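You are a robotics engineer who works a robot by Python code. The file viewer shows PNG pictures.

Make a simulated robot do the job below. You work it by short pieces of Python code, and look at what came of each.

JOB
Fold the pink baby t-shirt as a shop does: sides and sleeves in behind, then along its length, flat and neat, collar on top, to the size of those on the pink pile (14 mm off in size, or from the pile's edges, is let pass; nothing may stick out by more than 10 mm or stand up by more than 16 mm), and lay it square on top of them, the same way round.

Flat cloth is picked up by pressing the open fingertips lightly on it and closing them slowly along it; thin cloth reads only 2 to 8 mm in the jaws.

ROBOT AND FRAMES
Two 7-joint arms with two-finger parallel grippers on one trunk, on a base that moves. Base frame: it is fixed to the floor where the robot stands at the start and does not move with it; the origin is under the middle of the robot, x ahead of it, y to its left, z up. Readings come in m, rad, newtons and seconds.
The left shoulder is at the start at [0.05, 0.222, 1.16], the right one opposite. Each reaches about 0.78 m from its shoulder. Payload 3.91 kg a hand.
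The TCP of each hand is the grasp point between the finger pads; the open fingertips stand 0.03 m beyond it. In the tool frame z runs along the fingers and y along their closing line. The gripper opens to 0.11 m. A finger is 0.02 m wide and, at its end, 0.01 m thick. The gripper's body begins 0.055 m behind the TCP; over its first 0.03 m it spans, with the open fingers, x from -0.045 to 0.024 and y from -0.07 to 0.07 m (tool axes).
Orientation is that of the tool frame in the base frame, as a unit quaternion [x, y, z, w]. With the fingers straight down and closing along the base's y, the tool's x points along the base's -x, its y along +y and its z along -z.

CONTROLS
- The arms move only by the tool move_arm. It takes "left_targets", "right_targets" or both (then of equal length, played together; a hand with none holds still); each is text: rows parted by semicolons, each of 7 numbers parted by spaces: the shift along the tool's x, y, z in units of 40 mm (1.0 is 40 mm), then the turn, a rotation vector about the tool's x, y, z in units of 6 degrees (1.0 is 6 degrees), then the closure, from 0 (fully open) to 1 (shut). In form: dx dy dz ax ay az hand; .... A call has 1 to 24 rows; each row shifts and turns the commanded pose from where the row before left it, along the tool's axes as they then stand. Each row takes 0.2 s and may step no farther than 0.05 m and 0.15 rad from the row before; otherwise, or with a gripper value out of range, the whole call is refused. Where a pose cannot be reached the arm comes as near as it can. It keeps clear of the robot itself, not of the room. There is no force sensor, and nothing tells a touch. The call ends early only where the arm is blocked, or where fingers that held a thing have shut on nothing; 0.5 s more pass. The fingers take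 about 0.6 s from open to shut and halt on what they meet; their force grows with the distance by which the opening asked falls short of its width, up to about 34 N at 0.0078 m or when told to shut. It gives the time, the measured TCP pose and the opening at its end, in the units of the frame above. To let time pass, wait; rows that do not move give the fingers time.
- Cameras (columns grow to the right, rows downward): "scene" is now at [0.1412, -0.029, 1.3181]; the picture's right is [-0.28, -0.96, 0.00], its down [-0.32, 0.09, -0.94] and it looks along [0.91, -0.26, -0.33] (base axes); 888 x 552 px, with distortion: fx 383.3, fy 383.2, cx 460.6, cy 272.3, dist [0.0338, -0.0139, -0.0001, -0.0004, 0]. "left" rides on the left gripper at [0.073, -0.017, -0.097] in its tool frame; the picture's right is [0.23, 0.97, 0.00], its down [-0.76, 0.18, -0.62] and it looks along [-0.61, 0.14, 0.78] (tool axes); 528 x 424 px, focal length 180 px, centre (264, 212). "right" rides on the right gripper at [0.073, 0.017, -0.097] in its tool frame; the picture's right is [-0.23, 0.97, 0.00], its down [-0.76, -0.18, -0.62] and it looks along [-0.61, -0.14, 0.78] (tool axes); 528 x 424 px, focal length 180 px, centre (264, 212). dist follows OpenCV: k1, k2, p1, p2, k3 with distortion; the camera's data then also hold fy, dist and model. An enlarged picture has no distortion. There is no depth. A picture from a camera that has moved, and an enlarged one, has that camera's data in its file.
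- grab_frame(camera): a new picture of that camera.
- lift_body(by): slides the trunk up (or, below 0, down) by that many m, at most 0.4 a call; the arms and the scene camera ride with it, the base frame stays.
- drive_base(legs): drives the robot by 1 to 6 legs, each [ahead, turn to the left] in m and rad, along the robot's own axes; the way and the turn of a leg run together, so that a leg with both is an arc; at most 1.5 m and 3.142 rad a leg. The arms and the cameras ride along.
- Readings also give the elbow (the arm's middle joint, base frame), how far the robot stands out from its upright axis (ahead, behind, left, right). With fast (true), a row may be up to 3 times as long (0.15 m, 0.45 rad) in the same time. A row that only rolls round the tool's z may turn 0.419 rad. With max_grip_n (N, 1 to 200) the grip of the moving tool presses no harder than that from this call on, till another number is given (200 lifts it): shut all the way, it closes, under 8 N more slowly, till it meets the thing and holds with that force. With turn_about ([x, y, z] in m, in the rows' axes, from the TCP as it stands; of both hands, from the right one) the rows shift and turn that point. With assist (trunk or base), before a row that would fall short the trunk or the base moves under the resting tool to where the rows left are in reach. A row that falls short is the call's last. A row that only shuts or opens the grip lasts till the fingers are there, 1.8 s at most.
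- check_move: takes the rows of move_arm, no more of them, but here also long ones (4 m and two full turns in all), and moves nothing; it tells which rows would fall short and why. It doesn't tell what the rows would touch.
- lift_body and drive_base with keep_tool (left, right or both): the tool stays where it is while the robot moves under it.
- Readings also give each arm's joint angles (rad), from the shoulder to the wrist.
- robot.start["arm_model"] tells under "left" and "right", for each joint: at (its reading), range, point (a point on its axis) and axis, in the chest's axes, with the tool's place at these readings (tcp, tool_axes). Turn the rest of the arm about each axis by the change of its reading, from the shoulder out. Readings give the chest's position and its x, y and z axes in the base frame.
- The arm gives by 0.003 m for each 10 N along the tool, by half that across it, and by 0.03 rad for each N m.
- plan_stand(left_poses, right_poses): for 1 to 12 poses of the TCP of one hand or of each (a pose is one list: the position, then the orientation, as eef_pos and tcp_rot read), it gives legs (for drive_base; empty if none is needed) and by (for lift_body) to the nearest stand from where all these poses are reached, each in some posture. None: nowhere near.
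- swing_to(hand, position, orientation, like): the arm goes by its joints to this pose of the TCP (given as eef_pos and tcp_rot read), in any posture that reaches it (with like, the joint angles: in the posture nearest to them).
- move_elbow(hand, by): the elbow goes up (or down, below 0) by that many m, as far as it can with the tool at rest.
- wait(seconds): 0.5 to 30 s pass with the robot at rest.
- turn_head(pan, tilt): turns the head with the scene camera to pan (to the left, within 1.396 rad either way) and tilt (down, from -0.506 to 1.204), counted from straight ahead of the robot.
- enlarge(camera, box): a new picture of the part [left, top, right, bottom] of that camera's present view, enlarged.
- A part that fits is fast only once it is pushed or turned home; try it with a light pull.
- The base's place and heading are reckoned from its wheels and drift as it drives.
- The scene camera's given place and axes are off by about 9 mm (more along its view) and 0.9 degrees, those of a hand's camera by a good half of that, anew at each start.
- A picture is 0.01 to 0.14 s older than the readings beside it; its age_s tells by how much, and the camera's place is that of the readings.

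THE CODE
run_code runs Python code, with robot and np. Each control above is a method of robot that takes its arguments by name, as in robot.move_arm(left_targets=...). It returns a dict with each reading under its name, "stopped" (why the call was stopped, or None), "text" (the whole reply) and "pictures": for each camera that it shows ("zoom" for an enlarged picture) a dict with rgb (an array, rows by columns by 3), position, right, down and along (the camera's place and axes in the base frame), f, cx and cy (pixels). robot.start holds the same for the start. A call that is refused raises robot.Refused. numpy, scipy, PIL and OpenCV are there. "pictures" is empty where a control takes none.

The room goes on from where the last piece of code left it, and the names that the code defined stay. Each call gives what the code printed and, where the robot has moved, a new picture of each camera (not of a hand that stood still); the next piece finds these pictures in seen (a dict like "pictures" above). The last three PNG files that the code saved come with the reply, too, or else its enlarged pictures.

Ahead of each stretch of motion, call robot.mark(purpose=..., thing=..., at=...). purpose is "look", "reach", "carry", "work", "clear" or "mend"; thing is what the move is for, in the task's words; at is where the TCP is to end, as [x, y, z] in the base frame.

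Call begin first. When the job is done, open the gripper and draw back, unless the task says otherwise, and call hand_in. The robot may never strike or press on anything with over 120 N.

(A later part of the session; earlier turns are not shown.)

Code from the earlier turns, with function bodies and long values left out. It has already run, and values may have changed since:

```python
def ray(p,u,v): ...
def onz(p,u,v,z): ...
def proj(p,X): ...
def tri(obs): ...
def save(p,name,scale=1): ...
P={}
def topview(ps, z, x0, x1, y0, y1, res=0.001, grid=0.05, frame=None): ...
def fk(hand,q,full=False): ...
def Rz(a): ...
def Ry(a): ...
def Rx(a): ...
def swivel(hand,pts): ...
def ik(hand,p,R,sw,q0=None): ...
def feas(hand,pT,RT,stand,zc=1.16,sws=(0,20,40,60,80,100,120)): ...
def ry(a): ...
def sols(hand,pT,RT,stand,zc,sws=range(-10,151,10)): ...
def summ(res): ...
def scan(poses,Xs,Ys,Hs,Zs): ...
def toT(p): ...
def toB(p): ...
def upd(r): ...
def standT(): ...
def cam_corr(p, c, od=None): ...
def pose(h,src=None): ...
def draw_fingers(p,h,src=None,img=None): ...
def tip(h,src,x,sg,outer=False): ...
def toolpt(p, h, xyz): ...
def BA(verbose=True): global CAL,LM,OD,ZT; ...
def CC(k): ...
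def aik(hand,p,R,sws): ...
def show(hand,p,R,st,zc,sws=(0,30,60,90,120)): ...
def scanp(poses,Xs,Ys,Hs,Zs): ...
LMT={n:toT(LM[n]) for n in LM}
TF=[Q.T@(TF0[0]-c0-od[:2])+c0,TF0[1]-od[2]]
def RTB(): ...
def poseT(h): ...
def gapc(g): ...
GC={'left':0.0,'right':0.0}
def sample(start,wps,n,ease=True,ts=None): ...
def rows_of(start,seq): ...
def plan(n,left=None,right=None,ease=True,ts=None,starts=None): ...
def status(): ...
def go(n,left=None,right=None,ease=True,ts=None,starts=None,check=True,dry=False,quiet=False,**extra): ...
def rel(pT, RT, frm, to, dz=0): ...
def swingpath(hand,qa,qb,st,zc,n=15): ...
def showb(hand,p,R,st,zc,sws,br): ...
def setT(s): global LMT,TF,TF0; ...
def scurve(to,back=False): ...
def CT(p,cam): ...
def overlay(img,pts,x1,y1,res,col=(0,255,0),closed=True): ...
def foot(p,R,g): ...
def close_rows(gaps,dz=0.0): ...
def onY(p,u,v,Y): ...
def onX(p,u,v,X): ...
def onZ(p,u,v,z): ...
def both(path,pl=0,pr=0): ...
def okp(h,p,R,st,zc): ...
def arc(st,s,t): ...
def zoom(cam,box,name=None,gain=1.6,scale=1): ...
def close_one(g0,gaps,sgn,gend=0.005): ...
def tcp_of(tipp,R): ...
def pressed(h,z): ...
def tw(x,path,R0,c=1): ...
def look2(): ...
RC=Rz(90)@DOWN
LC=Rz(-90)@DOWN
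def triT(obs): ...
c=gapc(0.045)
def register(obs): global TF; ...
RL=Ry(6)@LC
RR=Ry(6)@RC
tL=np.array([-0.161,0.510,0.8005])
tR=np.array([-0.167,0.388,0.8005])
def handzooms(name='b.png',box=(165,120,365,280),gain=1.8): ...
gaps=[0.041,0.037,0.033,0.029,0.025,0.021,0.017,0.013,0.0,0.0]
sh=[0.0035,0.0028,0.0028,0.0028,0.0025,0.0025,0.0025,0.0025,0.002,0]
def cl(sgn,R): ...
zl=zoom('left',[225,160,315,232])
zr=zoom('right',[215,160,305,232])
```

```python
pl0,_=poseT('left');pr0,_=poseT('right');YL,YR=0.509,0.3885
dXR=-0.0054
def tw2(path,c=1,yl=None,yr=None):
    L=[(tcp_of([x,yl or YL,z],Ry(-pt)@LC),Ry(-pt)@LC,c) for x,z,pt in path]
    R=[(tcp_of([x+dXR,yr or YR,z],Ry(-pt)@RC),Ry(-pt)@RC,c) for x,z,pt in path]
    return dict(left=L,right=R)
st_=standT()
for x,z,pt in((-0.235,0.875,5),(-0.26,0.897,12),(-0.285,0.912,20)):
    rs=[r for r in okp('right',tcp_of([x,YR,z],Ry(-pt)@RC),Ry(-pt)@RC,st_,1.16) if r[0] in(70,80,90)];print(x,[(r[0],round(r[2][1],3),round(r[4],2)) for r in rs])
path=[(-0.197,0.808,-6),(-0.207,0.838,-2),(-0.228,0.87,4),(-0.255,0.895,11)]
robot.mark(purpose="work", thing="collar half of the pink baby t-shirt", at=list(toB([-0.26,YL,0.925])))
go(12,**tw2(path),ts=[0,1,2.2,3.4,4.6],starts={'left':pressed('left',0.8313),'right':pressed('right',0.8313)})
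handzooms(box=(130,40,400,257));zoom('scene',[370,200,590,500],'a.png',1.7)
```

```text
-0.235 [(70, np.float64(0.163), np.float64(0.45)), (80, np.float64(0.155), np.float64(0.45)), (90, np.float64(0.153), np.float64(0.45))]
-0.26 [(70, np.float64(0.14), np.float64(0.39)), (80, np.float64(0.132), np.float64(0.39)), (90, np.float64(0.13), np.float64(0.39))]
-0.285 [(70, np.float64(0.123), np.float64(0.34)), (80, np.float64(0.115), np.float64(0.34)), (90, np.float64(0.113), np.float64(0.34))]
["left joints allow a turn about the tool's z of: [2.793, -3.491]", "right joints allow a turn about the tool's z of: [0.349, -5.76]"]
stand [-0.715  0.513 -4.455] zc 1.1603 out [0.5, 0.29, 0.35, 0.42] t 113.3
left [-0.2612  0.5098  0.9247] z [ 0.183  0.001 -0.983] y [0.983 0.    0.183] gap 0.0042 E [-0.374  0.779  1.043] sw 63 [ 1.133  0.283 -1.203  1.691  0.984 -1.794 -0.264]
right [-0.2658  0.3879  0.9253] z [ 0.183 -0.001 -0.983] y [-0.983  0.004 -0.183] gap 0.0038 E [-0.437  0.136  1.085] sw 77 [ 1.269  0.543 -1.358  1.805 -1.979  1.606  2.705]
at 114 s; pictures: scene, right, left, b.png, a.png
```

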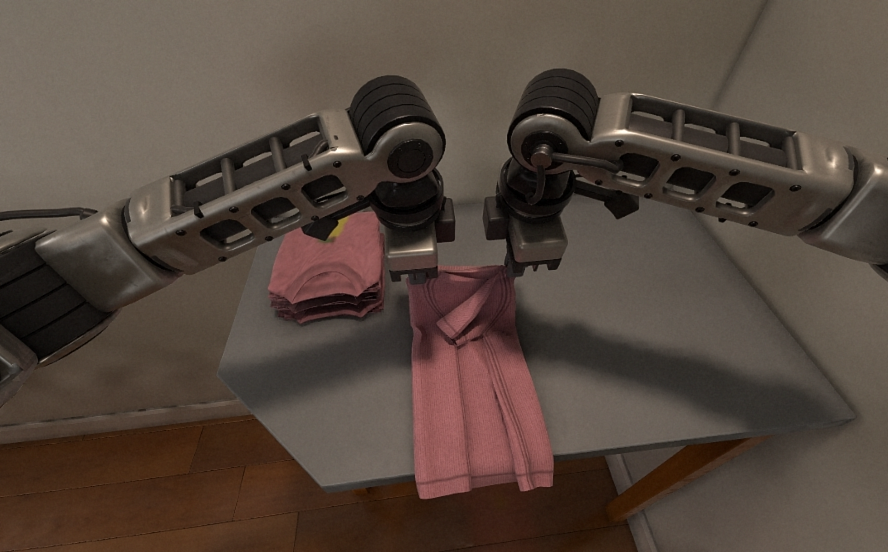

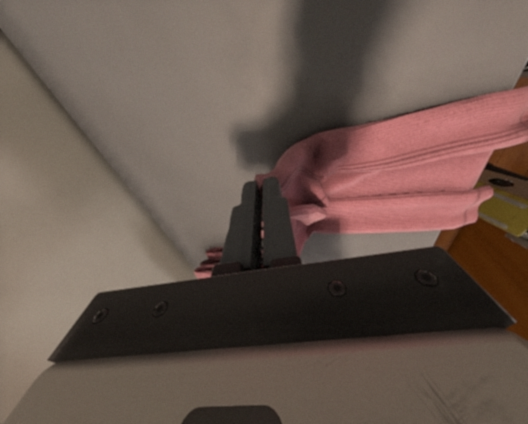

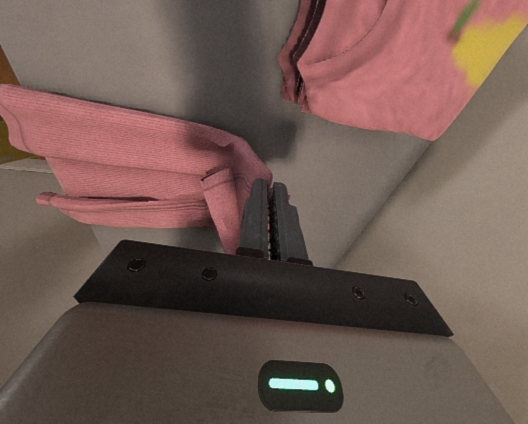

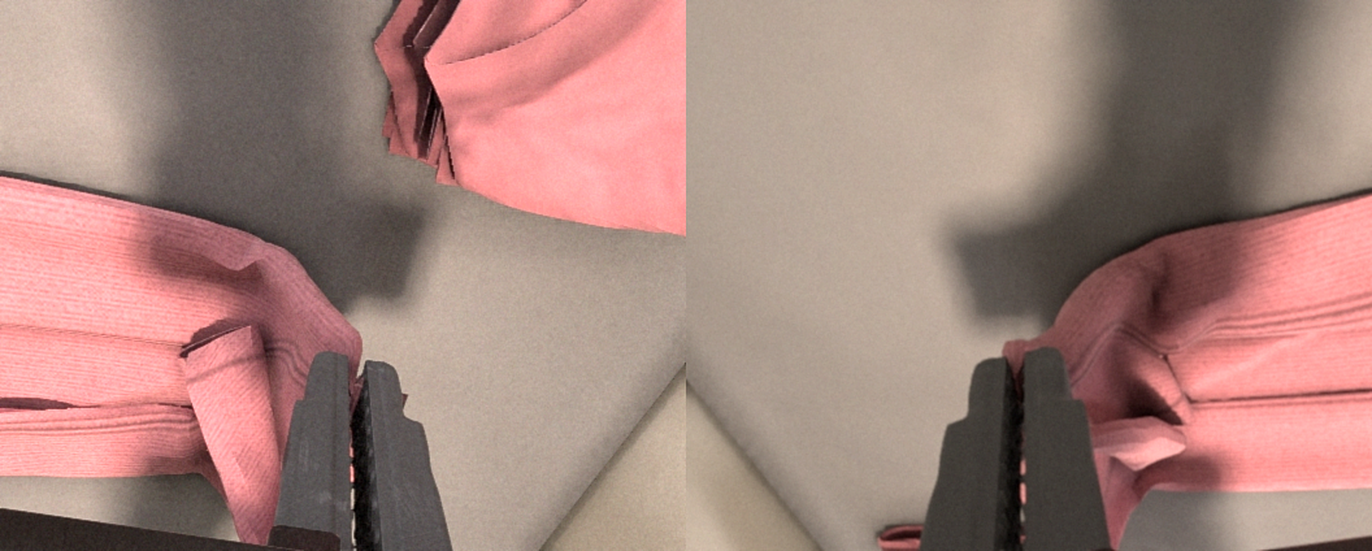

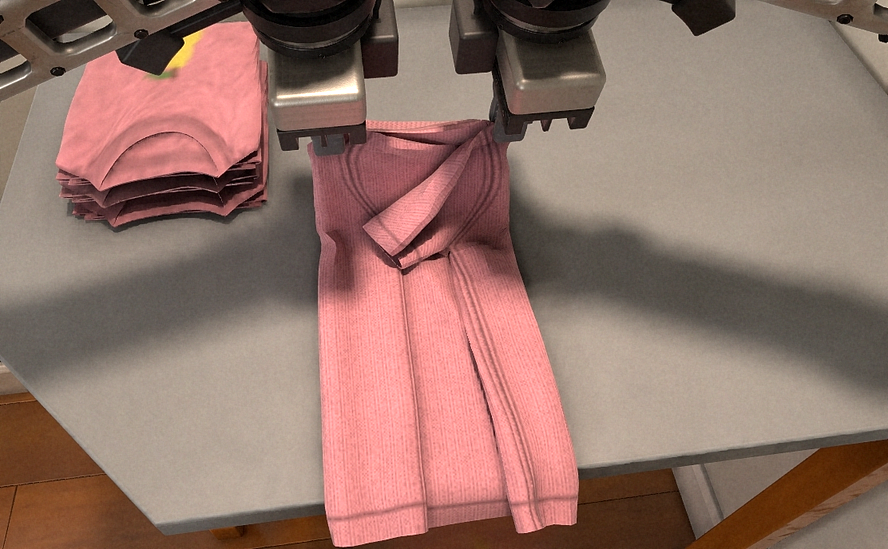

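```python
now=standT()
def rep(h,p,R,st,zc,sws=(40,60,80,100)):
    br=-1 if h=='left' else 1
    rs=[r for r in sols(h,p,R,st,zc,sws) if r[1][1]<1.5 and r[1][5]*br>0]
    return ' | '.join('%d j2 %.1f j5 %.1f j6 %.1f j7 %.1f EY %.2f'%(r[0],r[1][1],*r[1][4:],r[2][1]) for r in rs)+(' D%.2f'%rs[0][4] if rs else '--')
for s_ in(-0.16,-0.22,-0.28):
    st=arc(now,s_,0);print('stand',np.round(st,3))
    for nm,x,z,pt in(('top',-0.33,0.915,28),('end45',-0.46,0.828,45),('end70',-0.46,0.828,70),('flat',-0.463,0.805,88)):
        print('  ',nm,'R',rep('right',tcp_of([x,YR,z],Ry(-pt)@RC),Ry(-pt)@RC,st,1.16))
        print('  ',nm,'L',rep('left',tcp_of([x,YL,z],Ry(-pt)@LC),Ry(-pt)@LC,st,1.16))
```

```text
stand [-0.875  0.526 -4.455]
   top R 40 j2 0.3 j5 -2.7 j6 1.7 j7 2.3 EY 0.21 | 60 j2 0.4 j5 -2.4 j6 1.6 j7 2.5 EY 0.17 | 80 j2 0.5 j5 -2.2 j6 1.4 j7 2.7 EY 0.15 | 100 j2 0.5 j5 -2.0 j6 1.2 j7 2.8 EY 0.15 D0.42
   top L 40 j2 0.1 j5 0.4 j6 -1.8 j7 -0.6 EY 0.74 | 60 j2 0.2 j5 0.6 j6 -1.7 j7 -0.4 EY 0.77 | 80 j2 0.3 j5 0.9 j6 -1.5 j7 -0.2 EY 0.78 | 100 j2 0.3 j5 1.1 j6 -1.3 j7 -0.1 EY 0.78 D0.44
   end45 R --
   end45 L 40 j2 0.3 j5 -0.2 j6 -1.7 j7 -0.3 EY 0.79 | 60 j2 0.3 j5 0.1 j6 -1.8 j7 0.0 EY 0.80 | 80 j2 0.3 j5 0.3 j6 -1.7 j7 0.3 EY 0.78 | 100 j2 0.2 j5 0.5 j6 -1.6 j7 0.6 EY 0.75 D0.35
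   end70 R 40 j2 0.6 j5 2.4 j6 1.1 j7 2.9 EY 0.14 | 80 j2 0.7 j5 2.6 j6 1.5 j7 -2.9 EY 0.12 | 100 j2 0.5 j5 2.8 j6 1.6 j7 -2.6 EY 0.15 D0.32
   end70 L 40 j2 0.3 j5 -0.7 j6 -1.6 j7 -0.1 EY 0.80 | 60 j2 0.3 j5 -0.5 j6 -1.8 j7 0.2 EY 0.79 | 80 j2 0.2 j5 -0.2 j6 -1.9 j7 0.5 EY 0.76 | 100 j2 0.0 j5 0.1 j6 -1.9 j7 0.8 EY 0.71 D0.38
   flat R 40 j2 0.6 j5 1.8 j6 1.1 j7 -2.9 EY 0.15 | 60 j2 0.6 j5 2.0 j6 1.3 j7 -2.8 EY 0.13 | 80 j2 0.6 j5 2.2 j6 1.6 j7 -2.7 EY 0.14 | 100 j2 0.4 j5 2.4 j6 1.8 j7 -2.5 EY 0.17 D0.39
   flat L 40 j2 0.2 j5 -1.1 j6 -1.6 j7 0.2 EY 0.79 | 60 j2 0.2 j5 -0.9 j6 -1.8 j7 0.3 EY 0.77 | 80 j2 0.1 j5 -0.6 j6 -2.0 j7 0.5 EY 0.74 D0.44
stand [-0.935  0.53  -4.455]
   top R 40 j2 0.2 j5 -2.7 j6 1.6 j7 2.2 EY 0.24 | 60 j2 0.3 j5 -2.4 j6 1.5 j7 2.3 EY 0.20 | 80 j2 0.4 j5 -2.2 j6 1.3 j7 2.5 EY 0.18 | 100 j2 0.4 j5 -1.9 j6 1.1 j7 2.6 EY 0.18 D0.48
   top L 40 j2 0.0 j5 0.4 j6 -1.6 j7 -0.7 EY 0.72 | 60 j2 0.1 j5 0.7 j6 -1.5 j7 -0.6 EY 0.75 | 80 j2 0.2 j5 0.9 j6 -1.4 j7 -0.4 EY 0.76 | 100 j2 0.2 j5 1.2 j6 -1.2 j7 -0.3 EY 0.76 D0.50
   end45 R 100 j2 0.6 j5 -2.8 j6 1.2 j7 -2.9 EY 0.13 D0.35
   end45 L 40 j2 0.2 j5 -0.1 j6 -1.6 j7 -0.4 EY 0.78 | 60 j2 0.3 j5 0.1 j6 -1.6 j7 -0.1 EY 0.80 | 80 j2 0.3 j5 0.3 j6 -1.5 j7 0.2 EY 0.79 | 100 j2 0.2 j5 0.5 j6 -1.4 j7 0.4 EY 0.77 D0.39
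   end70 R 40 j2 0.5 j5 2.5 j6 1.0 j7 2.8 EY 0.17 | 80 j2 0.7 j5 2.7 j6 1.3 j7 -2.9 EY 0.12 | 100 j2 0.6 j5 2.8 j6 1.4 j7 -2.7 EY 0.14 D0.36
   end70 L 40 j2 0.2 j5 -0.7 j6 -1.4 j7 -0.1 EY 0.79 | 60 j2 0.3 j5 -0.5 j6 -1.6 j7 0.1 EY 0.79 | 80 j2 0.2 j5 -0.2 j6 -1.7 j7 0.4 EY 0.78 | 100 j2 0.1 j5 0.0 j6 -1.7 j7 0.6 EY 0.74 D0.40
   flat R 40 j2 0.5 j5 1.8 j6 0.9 j7 -2.9 EY 0.18 | 60 j2 0.6 j5 2.0 j6 1.1 j7 -2.8 EY 0.15 | 80 j2 0.6 j5 2.2 j6 1.4 j7 -2.7 EY 0.15 | 100 j2 0.5 j5 2.4 j6 1.6 j7 -2.5 EY 0.17 D0.42
   flat L 40 j2 0.2 j5 -1.1 j6 -1.4 j7 0.2 EY 0.78 | 60 j2 0.2 j5 -0.9 j6 -1.6 j7 0.3 EY 0.78 | 80 j2 0.1 j5 -0.6 j6 -1.7 j7 0.5 EY 0.75 | 100 j2 0.0 j5 -0.3 j6 -1.8 j7 0.7 EY 0.72 D0.46
stand [-0.994  0.535 -4.455]
   top R 40 j2 0.1 j5 -2.6 j6 1.4 j7 2.0 EY 0.27 | 60 j2 0.2 j5 -2.3 j6 1.3 j7 2.2 EY 0.25 | 80 j2 0.2 j5 -2.1 j6 1.2 j7 2.3 EY 0.23 | 100 j2 0.2 j5 -1.8 j6 1.0 j7 2.3 EY 0.23 D0.54
   top L 40 j2 -0.1 j5 0.4 j6 -1.4 j7 -0.9 EY 0.69 | 60 j2 -0.0 j5 0.7 j6 -1.4 j7 -0.7 EY 0.71 | 80 j2 0.0 j5 1.0 j6 -1.2 j7 -0.6 EY 0.72 | 100 j2 0.0 j5 1.3 j6 -1.1 j7 -0.6 EY 0.71 D0.55
   end45 R 80 j2 0.6 j5 -2.8 j6 1.2 j7 2.9 EY 0.14 D0.40
   end45 L 40 j2 0.2 j5 -0.1 j6 -1.5 j7 -0.5 EY 0.77 | 60 j2 0.2 j5 0.1 j6 -1.5 j7 -0.2 EY 0.79 | 80 j2 0.3 j5 0.3 j6 -1.4 j7 0.1 EY 0.79 | 100 j2 0.2 j5 0.5 j6 -1.3 j7 0.3 EY 0.77 D0.43
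   end70 R 40 j2 0.4 j5 2.6 j6 0.9 j7 2.7 EY 0.19 | 80 j2 0.6 j5 2.7 j6 1.1 j7 -3.0 EY 0.14 D0.40
   end70 L 40 j2 0.2 j5 -0.6 j6 -1.3 j7 -0.2 EY 0.78 | 60 j2 0.2 j5 -0.4 j6 -1.4 j7 0.1 EY 0.79 | 80 j2 0.2 j5 -0.2 j6 -1.5 j7 0.3 EY 0.78 | 100 j2 0.1 j5 -0.0 j6 -1.5 j7 0.5 EY 0.75 D0.44
   flat R 40 j2 0.4 j5 1.8 j6 0.8 j7 -2.9 EY 0.20 | 60 j2 0.5 j5 2.0 j6 1.0 j7 -2.8 EY 0.17 | 80 j2 0.5 j5 2.2 j6 1.2 j7 -2.6 EY 0.17 | 100 j2 0.4 j5 2.4 j6 1.4 j7 -2.5 EY 0.18 D0.45
   flat L 40 j2 0.1 j5 -1.1 j6 -1.2 j7 0.2 EY 0.76 | 60 j2 0.2 j5 -0.9 j6 -1.4 j7 0.3 EY 0.77 | 80 j2 0.1 j5 -0.6 j6 -1.5 j7 0.5 EY 0.75 | 100 j2 0.0 j5 -0.4 j6 -1.6 j7 0.7 EY 0.73 D0.49
at 114 s; pictures: none, as the robot has not moved
```

```python
for s_ in(-0.17,-0.22,-0.26):
    st=arc(now,s_,0);print('stand',np.round(st,3))
    for nm,x,z,pt in(('end15',-0.465,0.83,15),('end25',-0.465,0.83,25),('end35',-0.465,0.83,35)):
        print('  ',nm,'R',rep('right',tcp_of([x,YR,z],Ry(-pt)@RC),Ry(-pt)@RC,st,1.16,(60,70,80,90)))
P['s20']=seen['scene'];z=zoom('scene',[380,400,580,524])
save(topview([CT(P['s20'],'scene'),CT(z,'scene')],0.803,-0.52,-0.26,0.34,0.60,res=0.0005,grid=0.02,frame=TF),'c.png')
```

```text
stand [-0.885  0.527 -4.455]
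   end15 R 60 j2 0.6 j5 -2.4 j6 1.7 j7 2.6 EY 0.14 | 70 j2 0.6 j5 -2.3 j6 1.6 j7 2.7 EY 0.13 | 80 j2 0.6 j5 -2.2 j6 1.4 j7 2.8 EY 0.12 | 90 j2 0.6 j5 -2.1 j6 1.3 j7 2.9 EY 0.12 D0.36
   end25 R 60 j2 0.6 j5 -2.6 j6 1.6 j7 2.7 EY 0.13 | 70 j2 0.7 j5 -2.5 j6 1.5 j7 2.8 EY 0.12 | 80 j2 0.7 j5 -2.4 j6 1.4 j7 2.9 EY 0.11 D0.33
   end35 R 60 j2 0.6 j5 -2.8 j6 1.5 j7 2.8 EY 0.12 | 70 j2 0.7 j5 -2.8 j6 1.5 j7 2.9 EY 0.11 D0.31
stand [-0.935  0.53  -4.455]
   end15 R 60 j2 0.5 j5 -2.4 j6 1.6 j7 2.5 EY 0.16 | 70 j2 0.5 j5 -2.2 j6 1.5 j7 2.6 EY 0.15 | 80 j2 0.6 j5 -2.1 j6 1.4 j7 2.7 EY 0.14 | 90 j2 0.6 j5 -2.0 j6 1.3 j7 2.8 EY 0.14 D0.41
   end25 R 60 j2 0.5 j5 -2.5 j6 1.5 j7 2.6 EY 0.15 | 70 j2 0.6 j5 -2.5 j6 1.4 j7 2.7 EY 0.14 | 80 j2 0.6 j5 -2.4 j6 1.4 j7 2.8 EY 0.13 | 90 j2 0.6 j5 -2.3 j6 1.2 j7 2.9 EY 0.13 D0.38
   end35 R 60 j2 0.6 j5 -2.8 j6 1.4 j7 2.7 EY 0.14 | 70 j2 0.6 j5 -2.7 j6 1.4 j7 2.8 EY 0.13 | 80 j2 0.7 j5 -2.6 j6 1.3 j7 2.9 EY 0.12 D0.35
stand [-0.974  0.534 -4.455]
   end15 R 60 j2 0.4 j5 -2.3 j6 1.6 j7 2.4 EY 0.18 | 70 j2 0.5 j5 -2.2 j6 1.5 j7 2.5 EY 0.17 | 80 j2 0.5 j5 -2.1 j6 1.4 j7 2.6 EY 0.16 | 90 j2 0.5 j5 -2.0 j6 1.3 j7 2.6 EY 0.16 D0.44
   end25 R 60 j2 0.5 j5 -2.5 j6 1.5 j7 2.5 EY 0.17 | 70 j2 0.5 j5 -2.4 j6 1.4 j7 2.6 EY 0.15 | 80 j2 0.6 j5 -2.3 j6 1.3 j7 2.7 EY 0.15 | 90 j2 0.6 j5 -2.2 j6 1.2 j7 2.8 EY 0.15 D0.41
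   end35 R 60 j2 0.5 j5 -2.7 j6 1.4 j7 2.6 EY 0.16 | 70 j2 0.6 j5 -2.6 j6 1.3 j7 2.7 EY 0.14 | 80 j2 0.6 j5 -2.6 j6 1.2 j7 2.8 EY 0.14 | 90 j2 0.6 j5 -2.5 j6 1.2 j7 3.0 EY 0.14 D0.39
at 114 s; pictures: c.png
```

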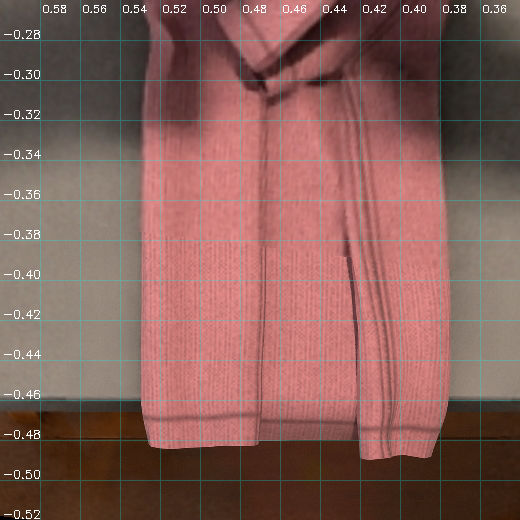

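```python
robot.mark(purpose="work", thing="collar half of the pink baby t-shirt", at=list(toB([-0.38,YL,0.93])))
r=upd(robot.drive_base(legs=[[-0.165,0.0]],keep_tool='both'));print(r['text'].split('\n')[-1])
go(5,**tw2([(-0.288,0.918,17)],yl=YL-0.002,yr=YR-0.002),quiet=True)
r=upd(robot.drive_base(legs=[[-0.08,0.0]]));print(r['text'].split('\n')[-1]);status()
handzooms(box=(130,40,400,257));zoom('scene',[370,130,590,400],'a.png',1.7)
```

```text
head pan, tilt: [-0.03, 0.848]
["left joints allow a turn about the tool's z of: [2.443, -4.014]", "right joints allow a turn about the tool's z of: [0.698, -5.411]"]
head pan, tilt: [-0.03, 0.848]
stand [-0.96   0.535 -4.168] zc 1.1603 out [0.63, 0.29, 0.3, 0.38] t 121.0
left [-0.3758  0.5139  0.9472] z [ 0.288 -0.006 -0.958] y [ 0.958 -0.     0.288] gap 0.0042 E [-0.603  0.741  1.086] sw 64 [ 1.293  0.096 -1.182  1.096  0.915 -1.581 -0.611]
right [-0.3815  0.3929  0.947 ] z [ 0.293 -0.002 -0.956] y [-0.956  0.003 -0.293] gap 0.0038 E [-0.652  0.202  1.107] sw 76 [ 1.365  0.36  -1.337  1.26  -2.016  1.454  2.368]
at 123 s; pictures: scene, right, left, b.png, a.png
```

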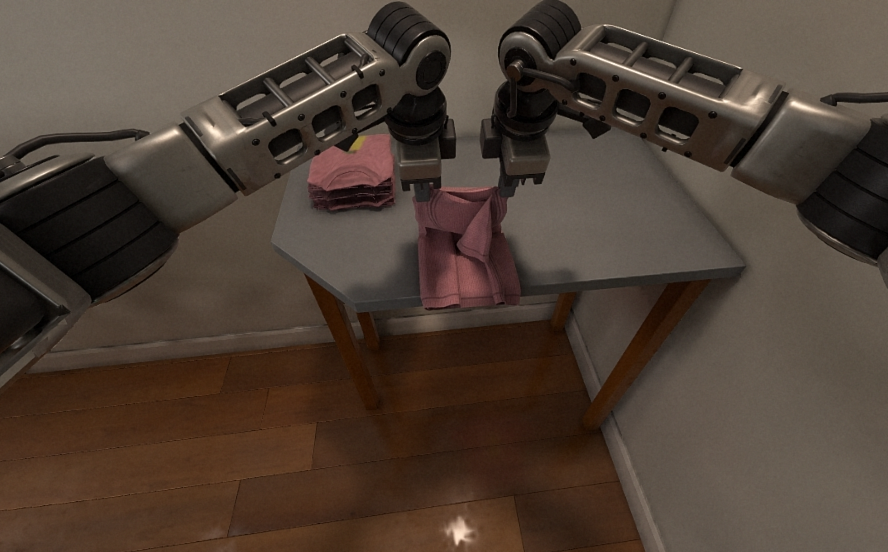

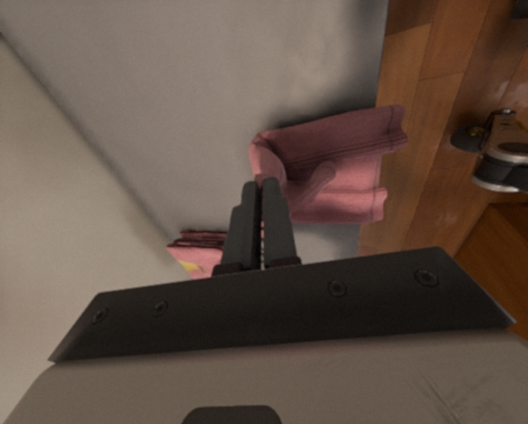

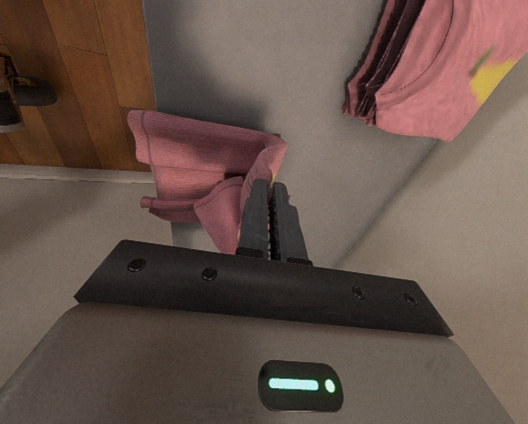

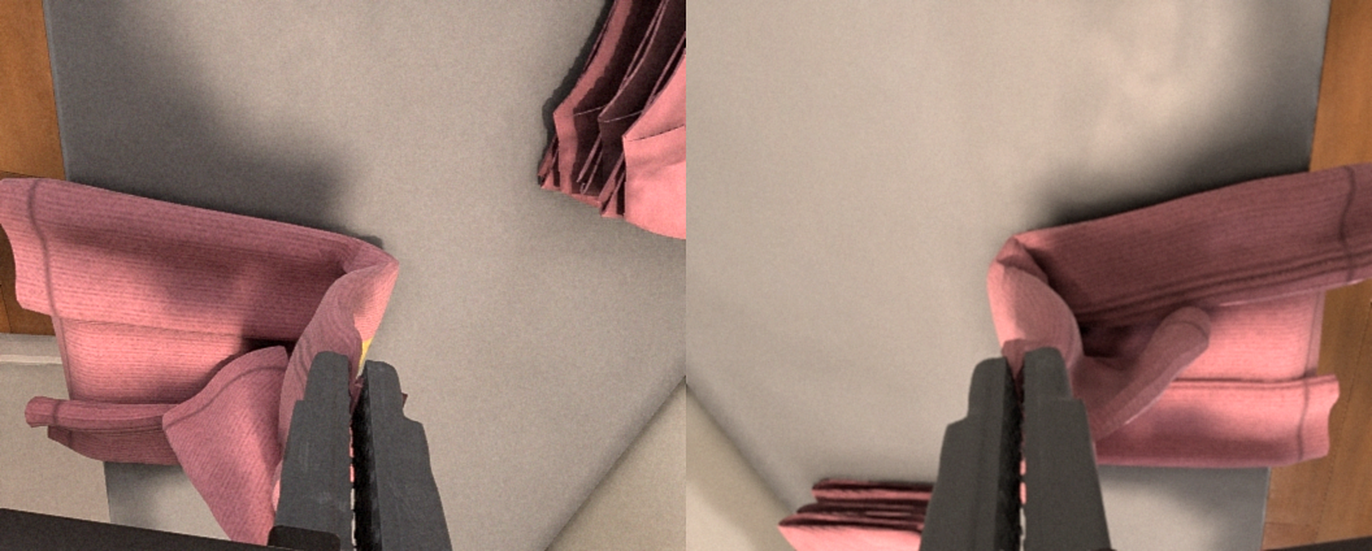

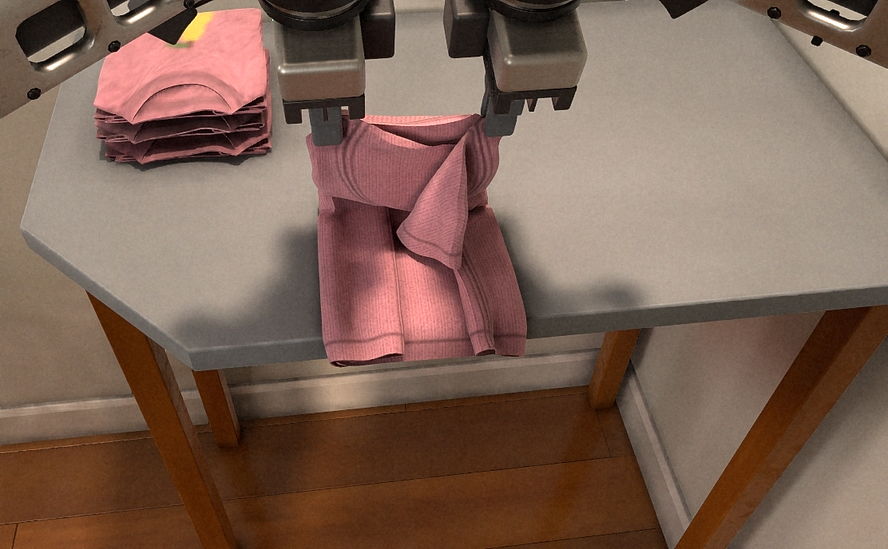

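```python
P['s21']=seen['scene'];P['l21']=seen['left'];P['r21']=seen['right']
P['z21']=zoom('scene',[260,130,560,316],'a.png',1.7)
P['zl21']=zoom('left',[115,90,315,250]);P['zr21']=zoom('right',[225,90,425,250])
save(np.hstack([np.clip(P['zl21']['rgb']*1.6,0,255),np.clip(P['zr21']['rgb']*1.6,0,255)]).astype(np.uint8),'b.png',1.3)
for n in('A','B','pcL','pcR','pbL','pbR','pleaf'):print(n,proj(CT(P['z21'],'scene'),toB(LMT[n])))
print(proj(CT(P['s21'],'scene'),toB(LMT['C'])))
```

```text
A [[ 36.7274 328.4475]]
B [[281.6075 508.0642]]
pcL [[199.5677 178.6165]]
pcR [[341.7957 163.767 ]]
pbL [[211.8854 236.1303]]
pbR [[349.6537 223.6706]]
pleaf [[264.6034  64.1063]]
[[746.3114 264.5594]]
at 123 s; pictures: a.png, b.png
```

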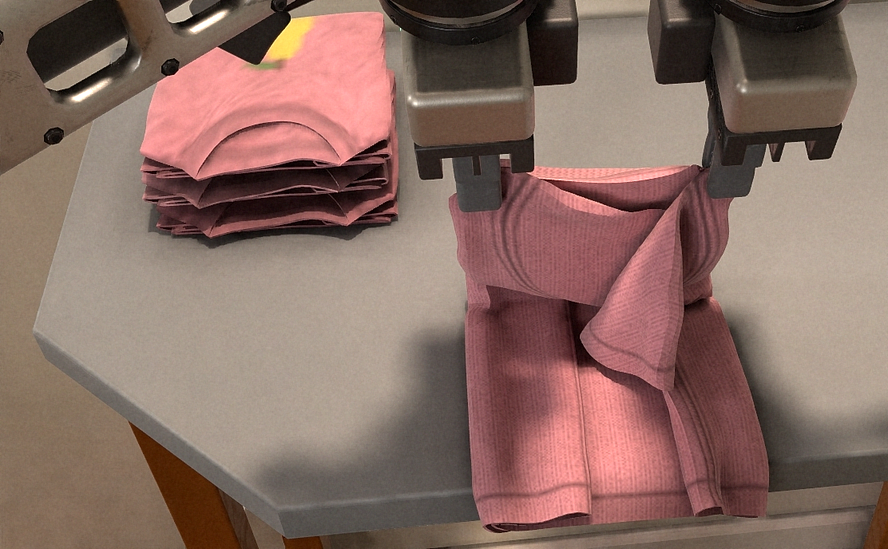

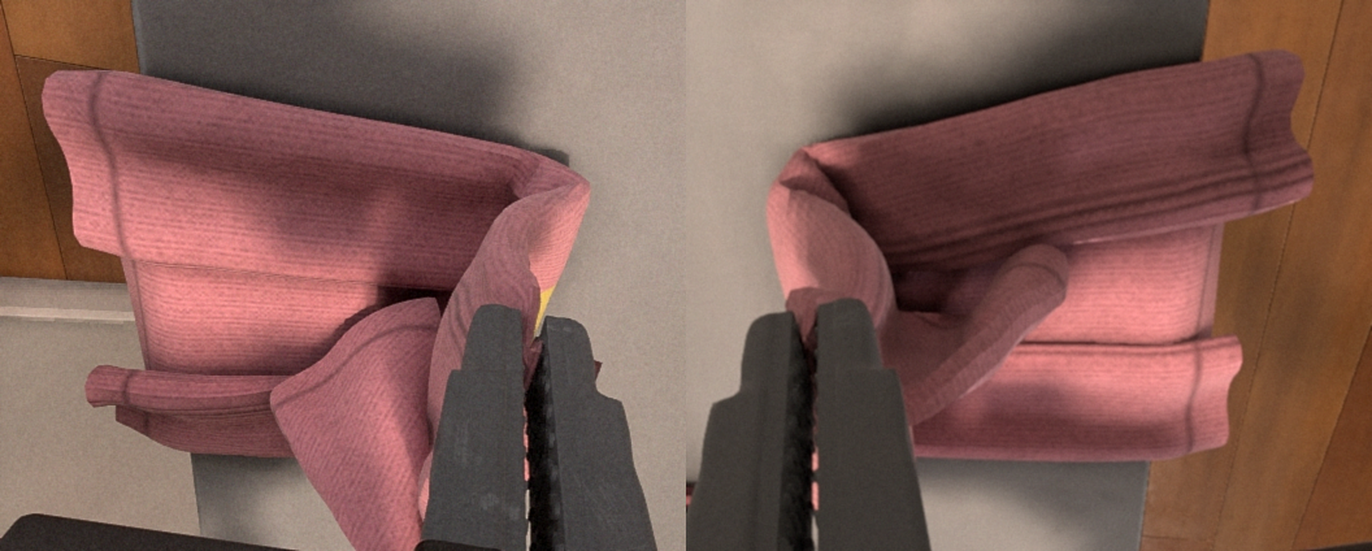

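```python
s=CT(P['z21'],'scene')
register([(s,'A',34,331),(s,'B',280,511),(s,'pcL',197,180),(s,'pcR',340,166),(s,'pbL',210,238),(s,'pbR',348,226),(s,'pleaf',262,66),(CT(P['s21'],'scene'),'C',745,265)])
l=CT(P['zl21'],'left');r_=CT(P['zr21'],'right');k=1.3
print('tip',triT([(s,673,391),(l,270/k,396/k)]))
print('underarm',triT([(s,580,340),(l,437/k,299/k)]))
print('hemL',triT([(s,486,527),(l,44/k,85/k)]))
print('flapL end',triT([(s,588,514),(l,76/k,243/k)]))
print('hemR',triT([(s,765,517),(r_,(1302-686)/k,56/k)]))
print('flapR end',triT([(s,696,514),(r_,(1311-686)/k,196/k)]))
print('foldL',onZ(l,588/k,185/k,0.83),'foldR',onZ(r_,(768-686)/k,195/k,0.83))
print('edge',onZ(l,140/k,70/k,0.8),onZ(r_,(1203-686)/k,60/k,0.8))
status()
```

```text
shift [-0.0001 -0.0016  0.0021] rms px 0.39401822110213125
tip (array([-0.4228,  0.4209,  0.8208]), array([0.0007, 0.0007]))
underarm (array([-0.3572,  0.4613,  0.8019]), array([0.0018, 0.0018]))
hemL (array([-0.4834,  0.5232,  0.8011]), array([0.0014, 0.0014]))
flapL end (array([-0.4834,  0.4732,  0.8026]), array([0., 0.]))
hemR (array([-0.4865,  0.3832,  0.7901]), array([0.0014, 0.0014]))
flapR end (array([-0.4919,  0.4202,  0.8055]), array([0.0003, 0.0003]))
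foldL [-0.317   0.5239  0.83  ] foldR [-0.3276  0.3893  0.83  ]
edge [-0.4577  0.5299  0.8   ] [-0.4589  0.3784  0.8   ]
stand [-0.959  0.535 -4.291] zc 1.1603 out [0.63, 0.29, 0.3, 0.38] t 121.0
left [-0.3743  0.513   0.9472] z [ 0.288 -0.006 -0.958] y [ 0.958 -0.002  0.288] gap 0.0042 E [-0.601  0.741  1.086] sw 64 [ 1.293  0.096 -1.182  1.096  0.915 -1.581 -0.611]
right [-0.3802  0.392   0.947 ] z [ 0.293 -0.002 -0.956] y [-0.956  0.005 -0.293] gap 0.0038 E [-0.651  0.202  1.107] sw 76 [ 1.365  0.36  -1.337  1.26  -2.016  1.454  2.368]
at 123 s; pictures: none, as the robot has not moved
```

```python
robot.mark(purpose="mend", thing="loose sleeve inside the pink baby t-shirt", at=list(toB([-0.265,YL,0.915])))
path=[(-0.32,0.922,24),(-0.278,0.908,31),(-0.25,0.888,36)]
go(10,**tw2(path))
P['z22']=zoom('scene',[380,140,560,320],'a.png',1.8);P['zl22'],P['zr22']=handzooms(box=(130,60,400,277),gain=1.6)
```

```text
["left joints allow a turn about the tool's z of: [2.269, -4.014]", "right joints allow a turn about the tool's z of: [0.873, -5.236]"]
stand [-0.959  0.535 -4.291] zc 1.1603 out [0.72, 0.29, 0.29, 0.32] t 125.2
left [-0.2681  0.5097  0.9117] z [ 0.59  -0.    -0.807] y [ 0.807 -0.003  0.59 ] gap 0.0042 E [-0.609  0.683  1.088] sw 67 [ 1.3   -0.099 -1.251  0.567  0.682 -1.065 -0.733]
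right [-0.2738  0.3884  0.9116] z [ 0.591 -0.002 -0.807] y [-0.807 -0.004 -0.591] gap 0.0038 E [-0.641  0.255  1.089] sw 76 [ 1.314  0.178 -1.372  0.822 -2.239  0.986  2.243]
at 125 s; pictures: scene, right, left, a.png, b.png
```

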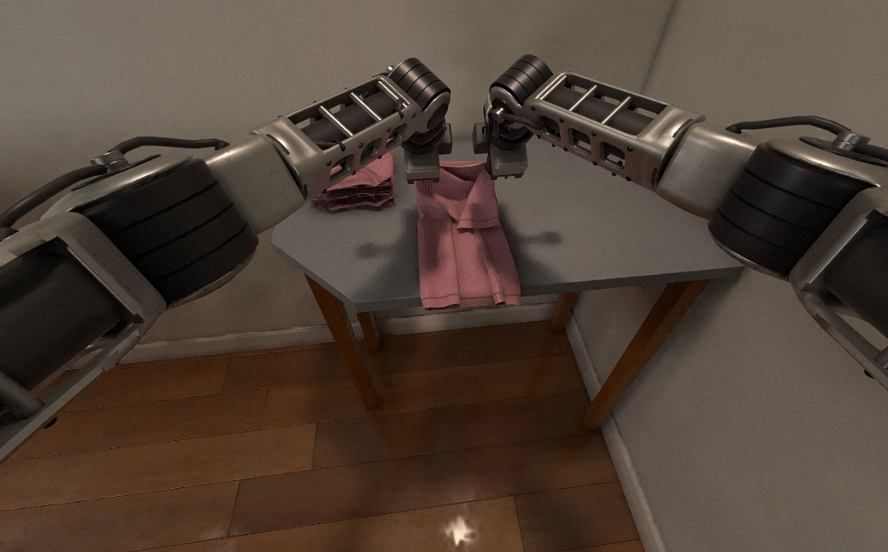

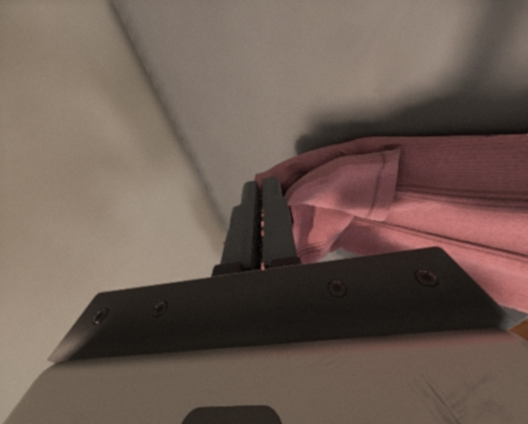

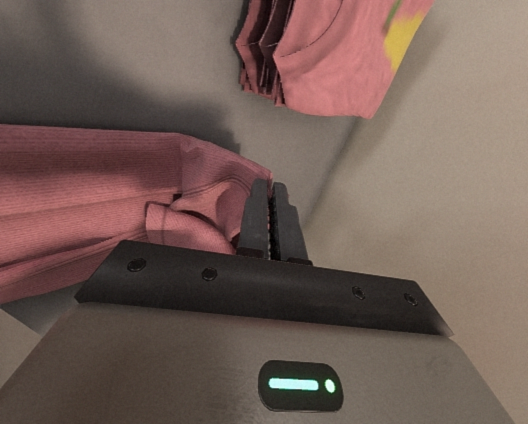

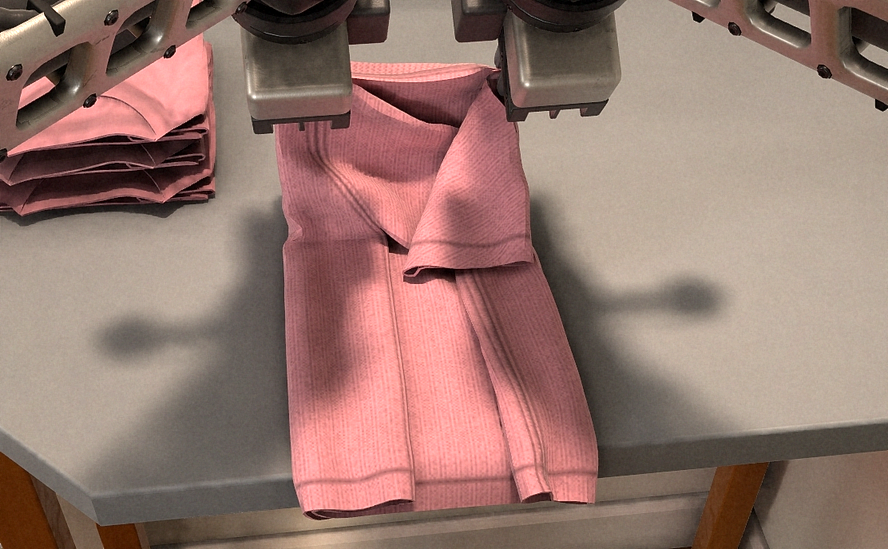

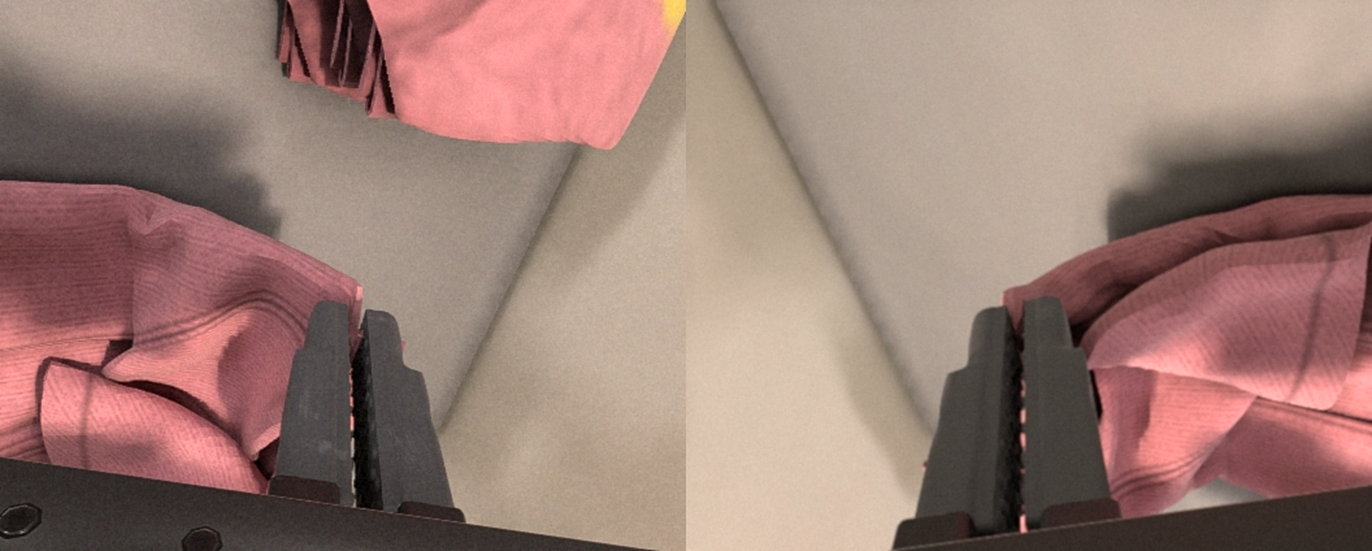

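```python
robot.mark(purpose="work", thing="collar half of the pink baby t-shirt", at=list(toB([-0.445,YL,0.865])))
path=[(-0.264,0.872,36),(-0.31,0.863,35),(-0.36,0.858,33),(-0.405,0.85,31),(-0.43,0.842,30)]
go(16,**tw2(path))
P['z23']=zoom('scene',[380,180,560,320],'a.png',1.8);P['zl23'],P['zr23']=handzooms(box=(130,60,400,277),gain=1.6)
```

```text
["left joints allow a turn about the tool's z of: [3.316, -3.665]", "right joints allow a turn about the tool's z of: [0.698, -6.283]"]
stand [-0.959  0.535 -4.291] zc 1.1599 out [0.54, 0.29, 0.33, 0.43] t 129.2
left [-0.4445  0.5081  0.8687] z [ 0.502  0.002 -0.865] y [0.865 0.    0.502] gap 0.0042 E [-0.627  0.783  1.022] sw 66 [ 1.068  0.23  -1.353  1.548  0.571 -1.513 -0.25 ]
right [-0.4498  0.3889  0.8691] z [ 0.502  0.004 -0.865] y [-0.865  0.002 -0.502] gap 0.0038 E [-0.7    0.145  1.054] sw 78 [ 1.14   0.581 -1.436  1.742 -2.416  1.285  2.719]
at 130 s; pictures: scene, right, left, a.png, b.png
```

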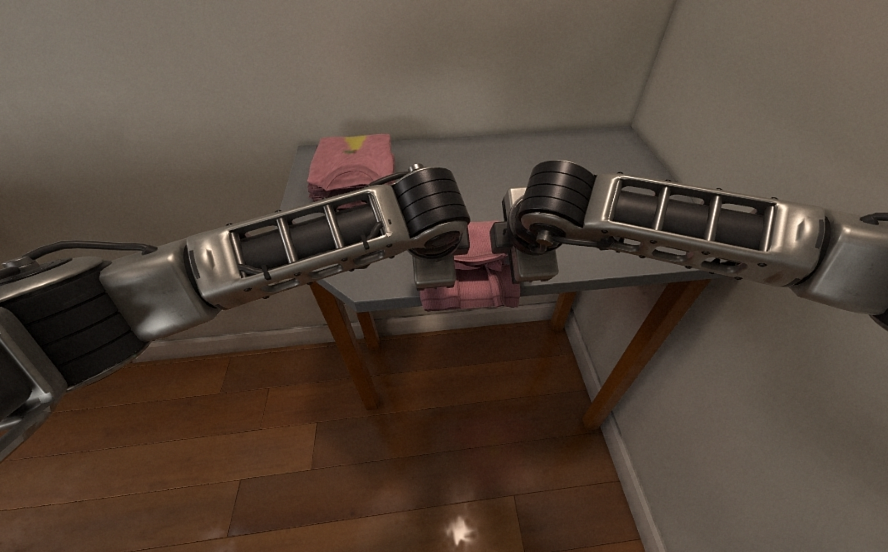

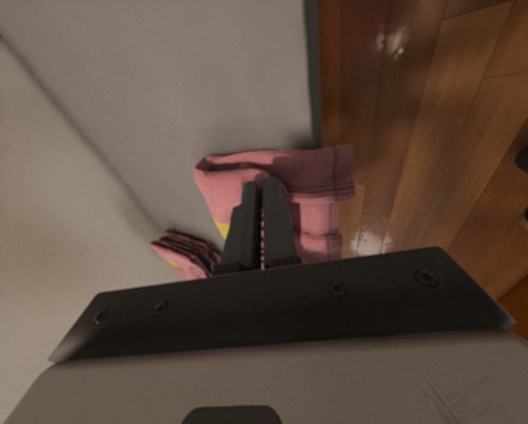

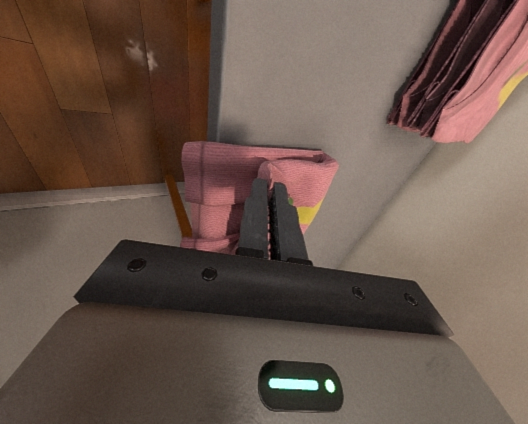

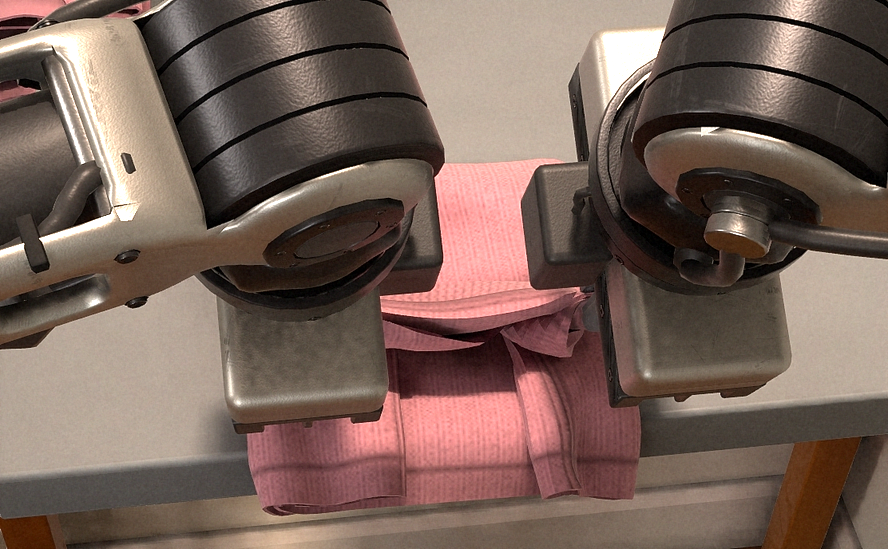

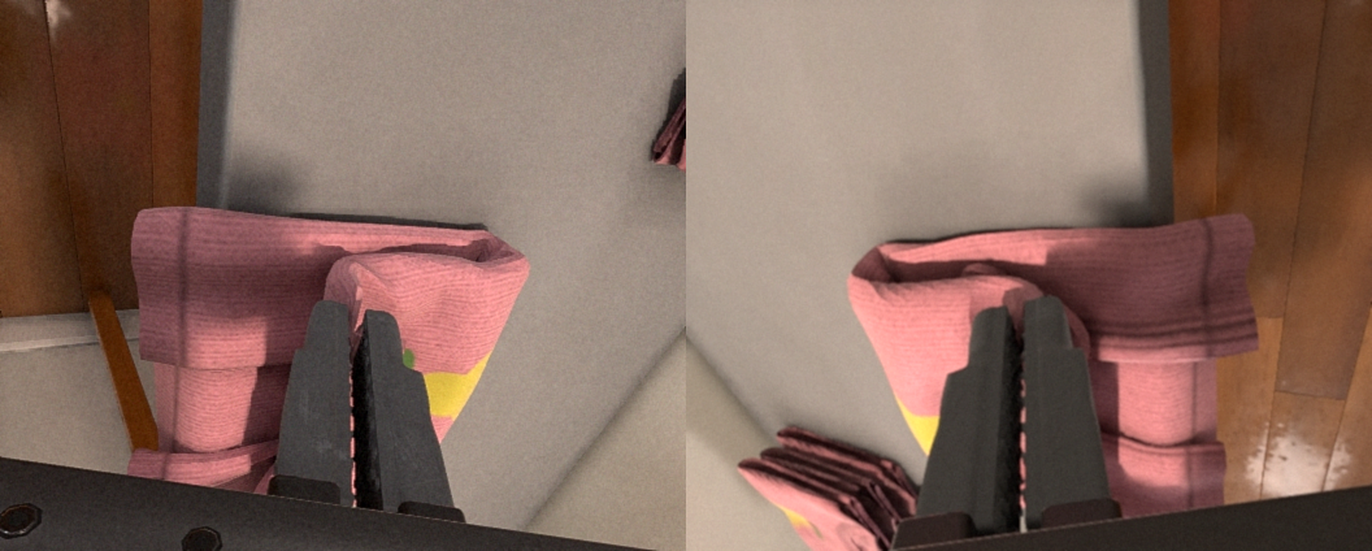

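```python
l=CT(P['zl23'],'left');r_=CT(P['zr23'],'right');k=1.3
for Y in(0.52,0.525):print('foldL',onY(l,529/k,265/k,Y),'low',onY(l,487/k,228/k,Y),'hem',onY(l,135/k,215/k,Y))
for Y in(0.385,0.38):print('foldR',onY(r_,(849-686)/k,280/k,Y),'low',onY(r_,(880-686)/k,243/k,Y),'hem',onY(r_,(1250-686)/k,220/k,Y))
print(onZ(l,529/k,265/k,0.82),onZ(r_,(849-686)/k,280/k,0.82))
s=CT(P['z23'],'scene');print('fold from head',onZ(s,490,161,0.825),onZ(s,490,161,0.83))
print('pear edge',onZ(l,482/k,372/k,0.823))
```

```text
foldL [-0.3284  0.52    0.8246] low [-0.3151  0.52    0.7844] hem [-0.4808  0.52    0.782 ]
foldL [-0.3431  0.525   0.834 ] low [-0.3308  0.525   0.7971] hem [-0.4831  0.525   0.7948]
foldR [-0.3435  0.385   0.8297] low [-0.328   0.385   0.7953] hem [-0.4846  0.385   0.7806]
foldR [-0.3562  0.38    0.8379] low [-0.3419  0.38    0.8062] hem [-0.4863  0.38    0.7927]
[-0.3212  0.5175  0.82  ] [-0.3286  0.3909  0.82  ]
fold from head [-0.3293  0.4157  0.825 ] [-0.335   0.4168  0.83  ]
pear edge [-0.3196  0.4574  0.823 ]
at 130 s; pictures: none, as the robot has not moved
```

```python
print('leaf',onZ(l,410/k,358/k,0.824))
robot.mark(purpose="work", thing="collar half of the pink baby t-shirt", at=list(toB([-0.455,YL,0.862])))
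go(4,**tw2([(-0.440,0.834,26)]),quiet=True)
c=gapc(0.026);GC['left']=GC['right']=gapc(0.018)
go(4,**tw2([(-0.451,0.832,14)],c=c),ease=False)
P['z24']=zoom('scene',[400,210,540,320],'a.png',1.8);P['zl24'],P['zr24']=handzooms(box=(160,110,370,279),gain=1.6)
```

```text
leaf [-0.3783  0.4767  0.824 ]
["left joints allow a turn about the tool's z of: [3.142, -3.665]", "right joints allow a turn about the tool's z of: [0.873, -6.283]"]
["left joints allow a turn about the tool's z of: [2.793, -4.014]", "right joints allow a turn about the tool's z of: [0.873, -5.76]"]
stand [-0.959  0.535 -4.291] zc 1.1606 out [0.55, 0.29, 0.33, 0.42] t 133.5
left [-0.4582  0.5097  0.8607] z [ 0.237 -0.004 -0.972] y [0.972 0.002 0.237] gap 0.0262 E [-0.625  0.771  1.024] sw 63 [ 1.072  0.192 -1.258  1.414  0.833 -1.585 -0.391]
right [-0.4638  0.3886  0.8611] z [ 0.238 -0.002 -0.971] y [-0.971  0.    -0.238] gap 0.0258 E [-0.686  0.161  1.062] sw 78 [ 1.185  0.518 -1.417  1.592 -2.108  1.403  2.567]
at 136 s; pictures: scene, right, left, a.png, b.png
```

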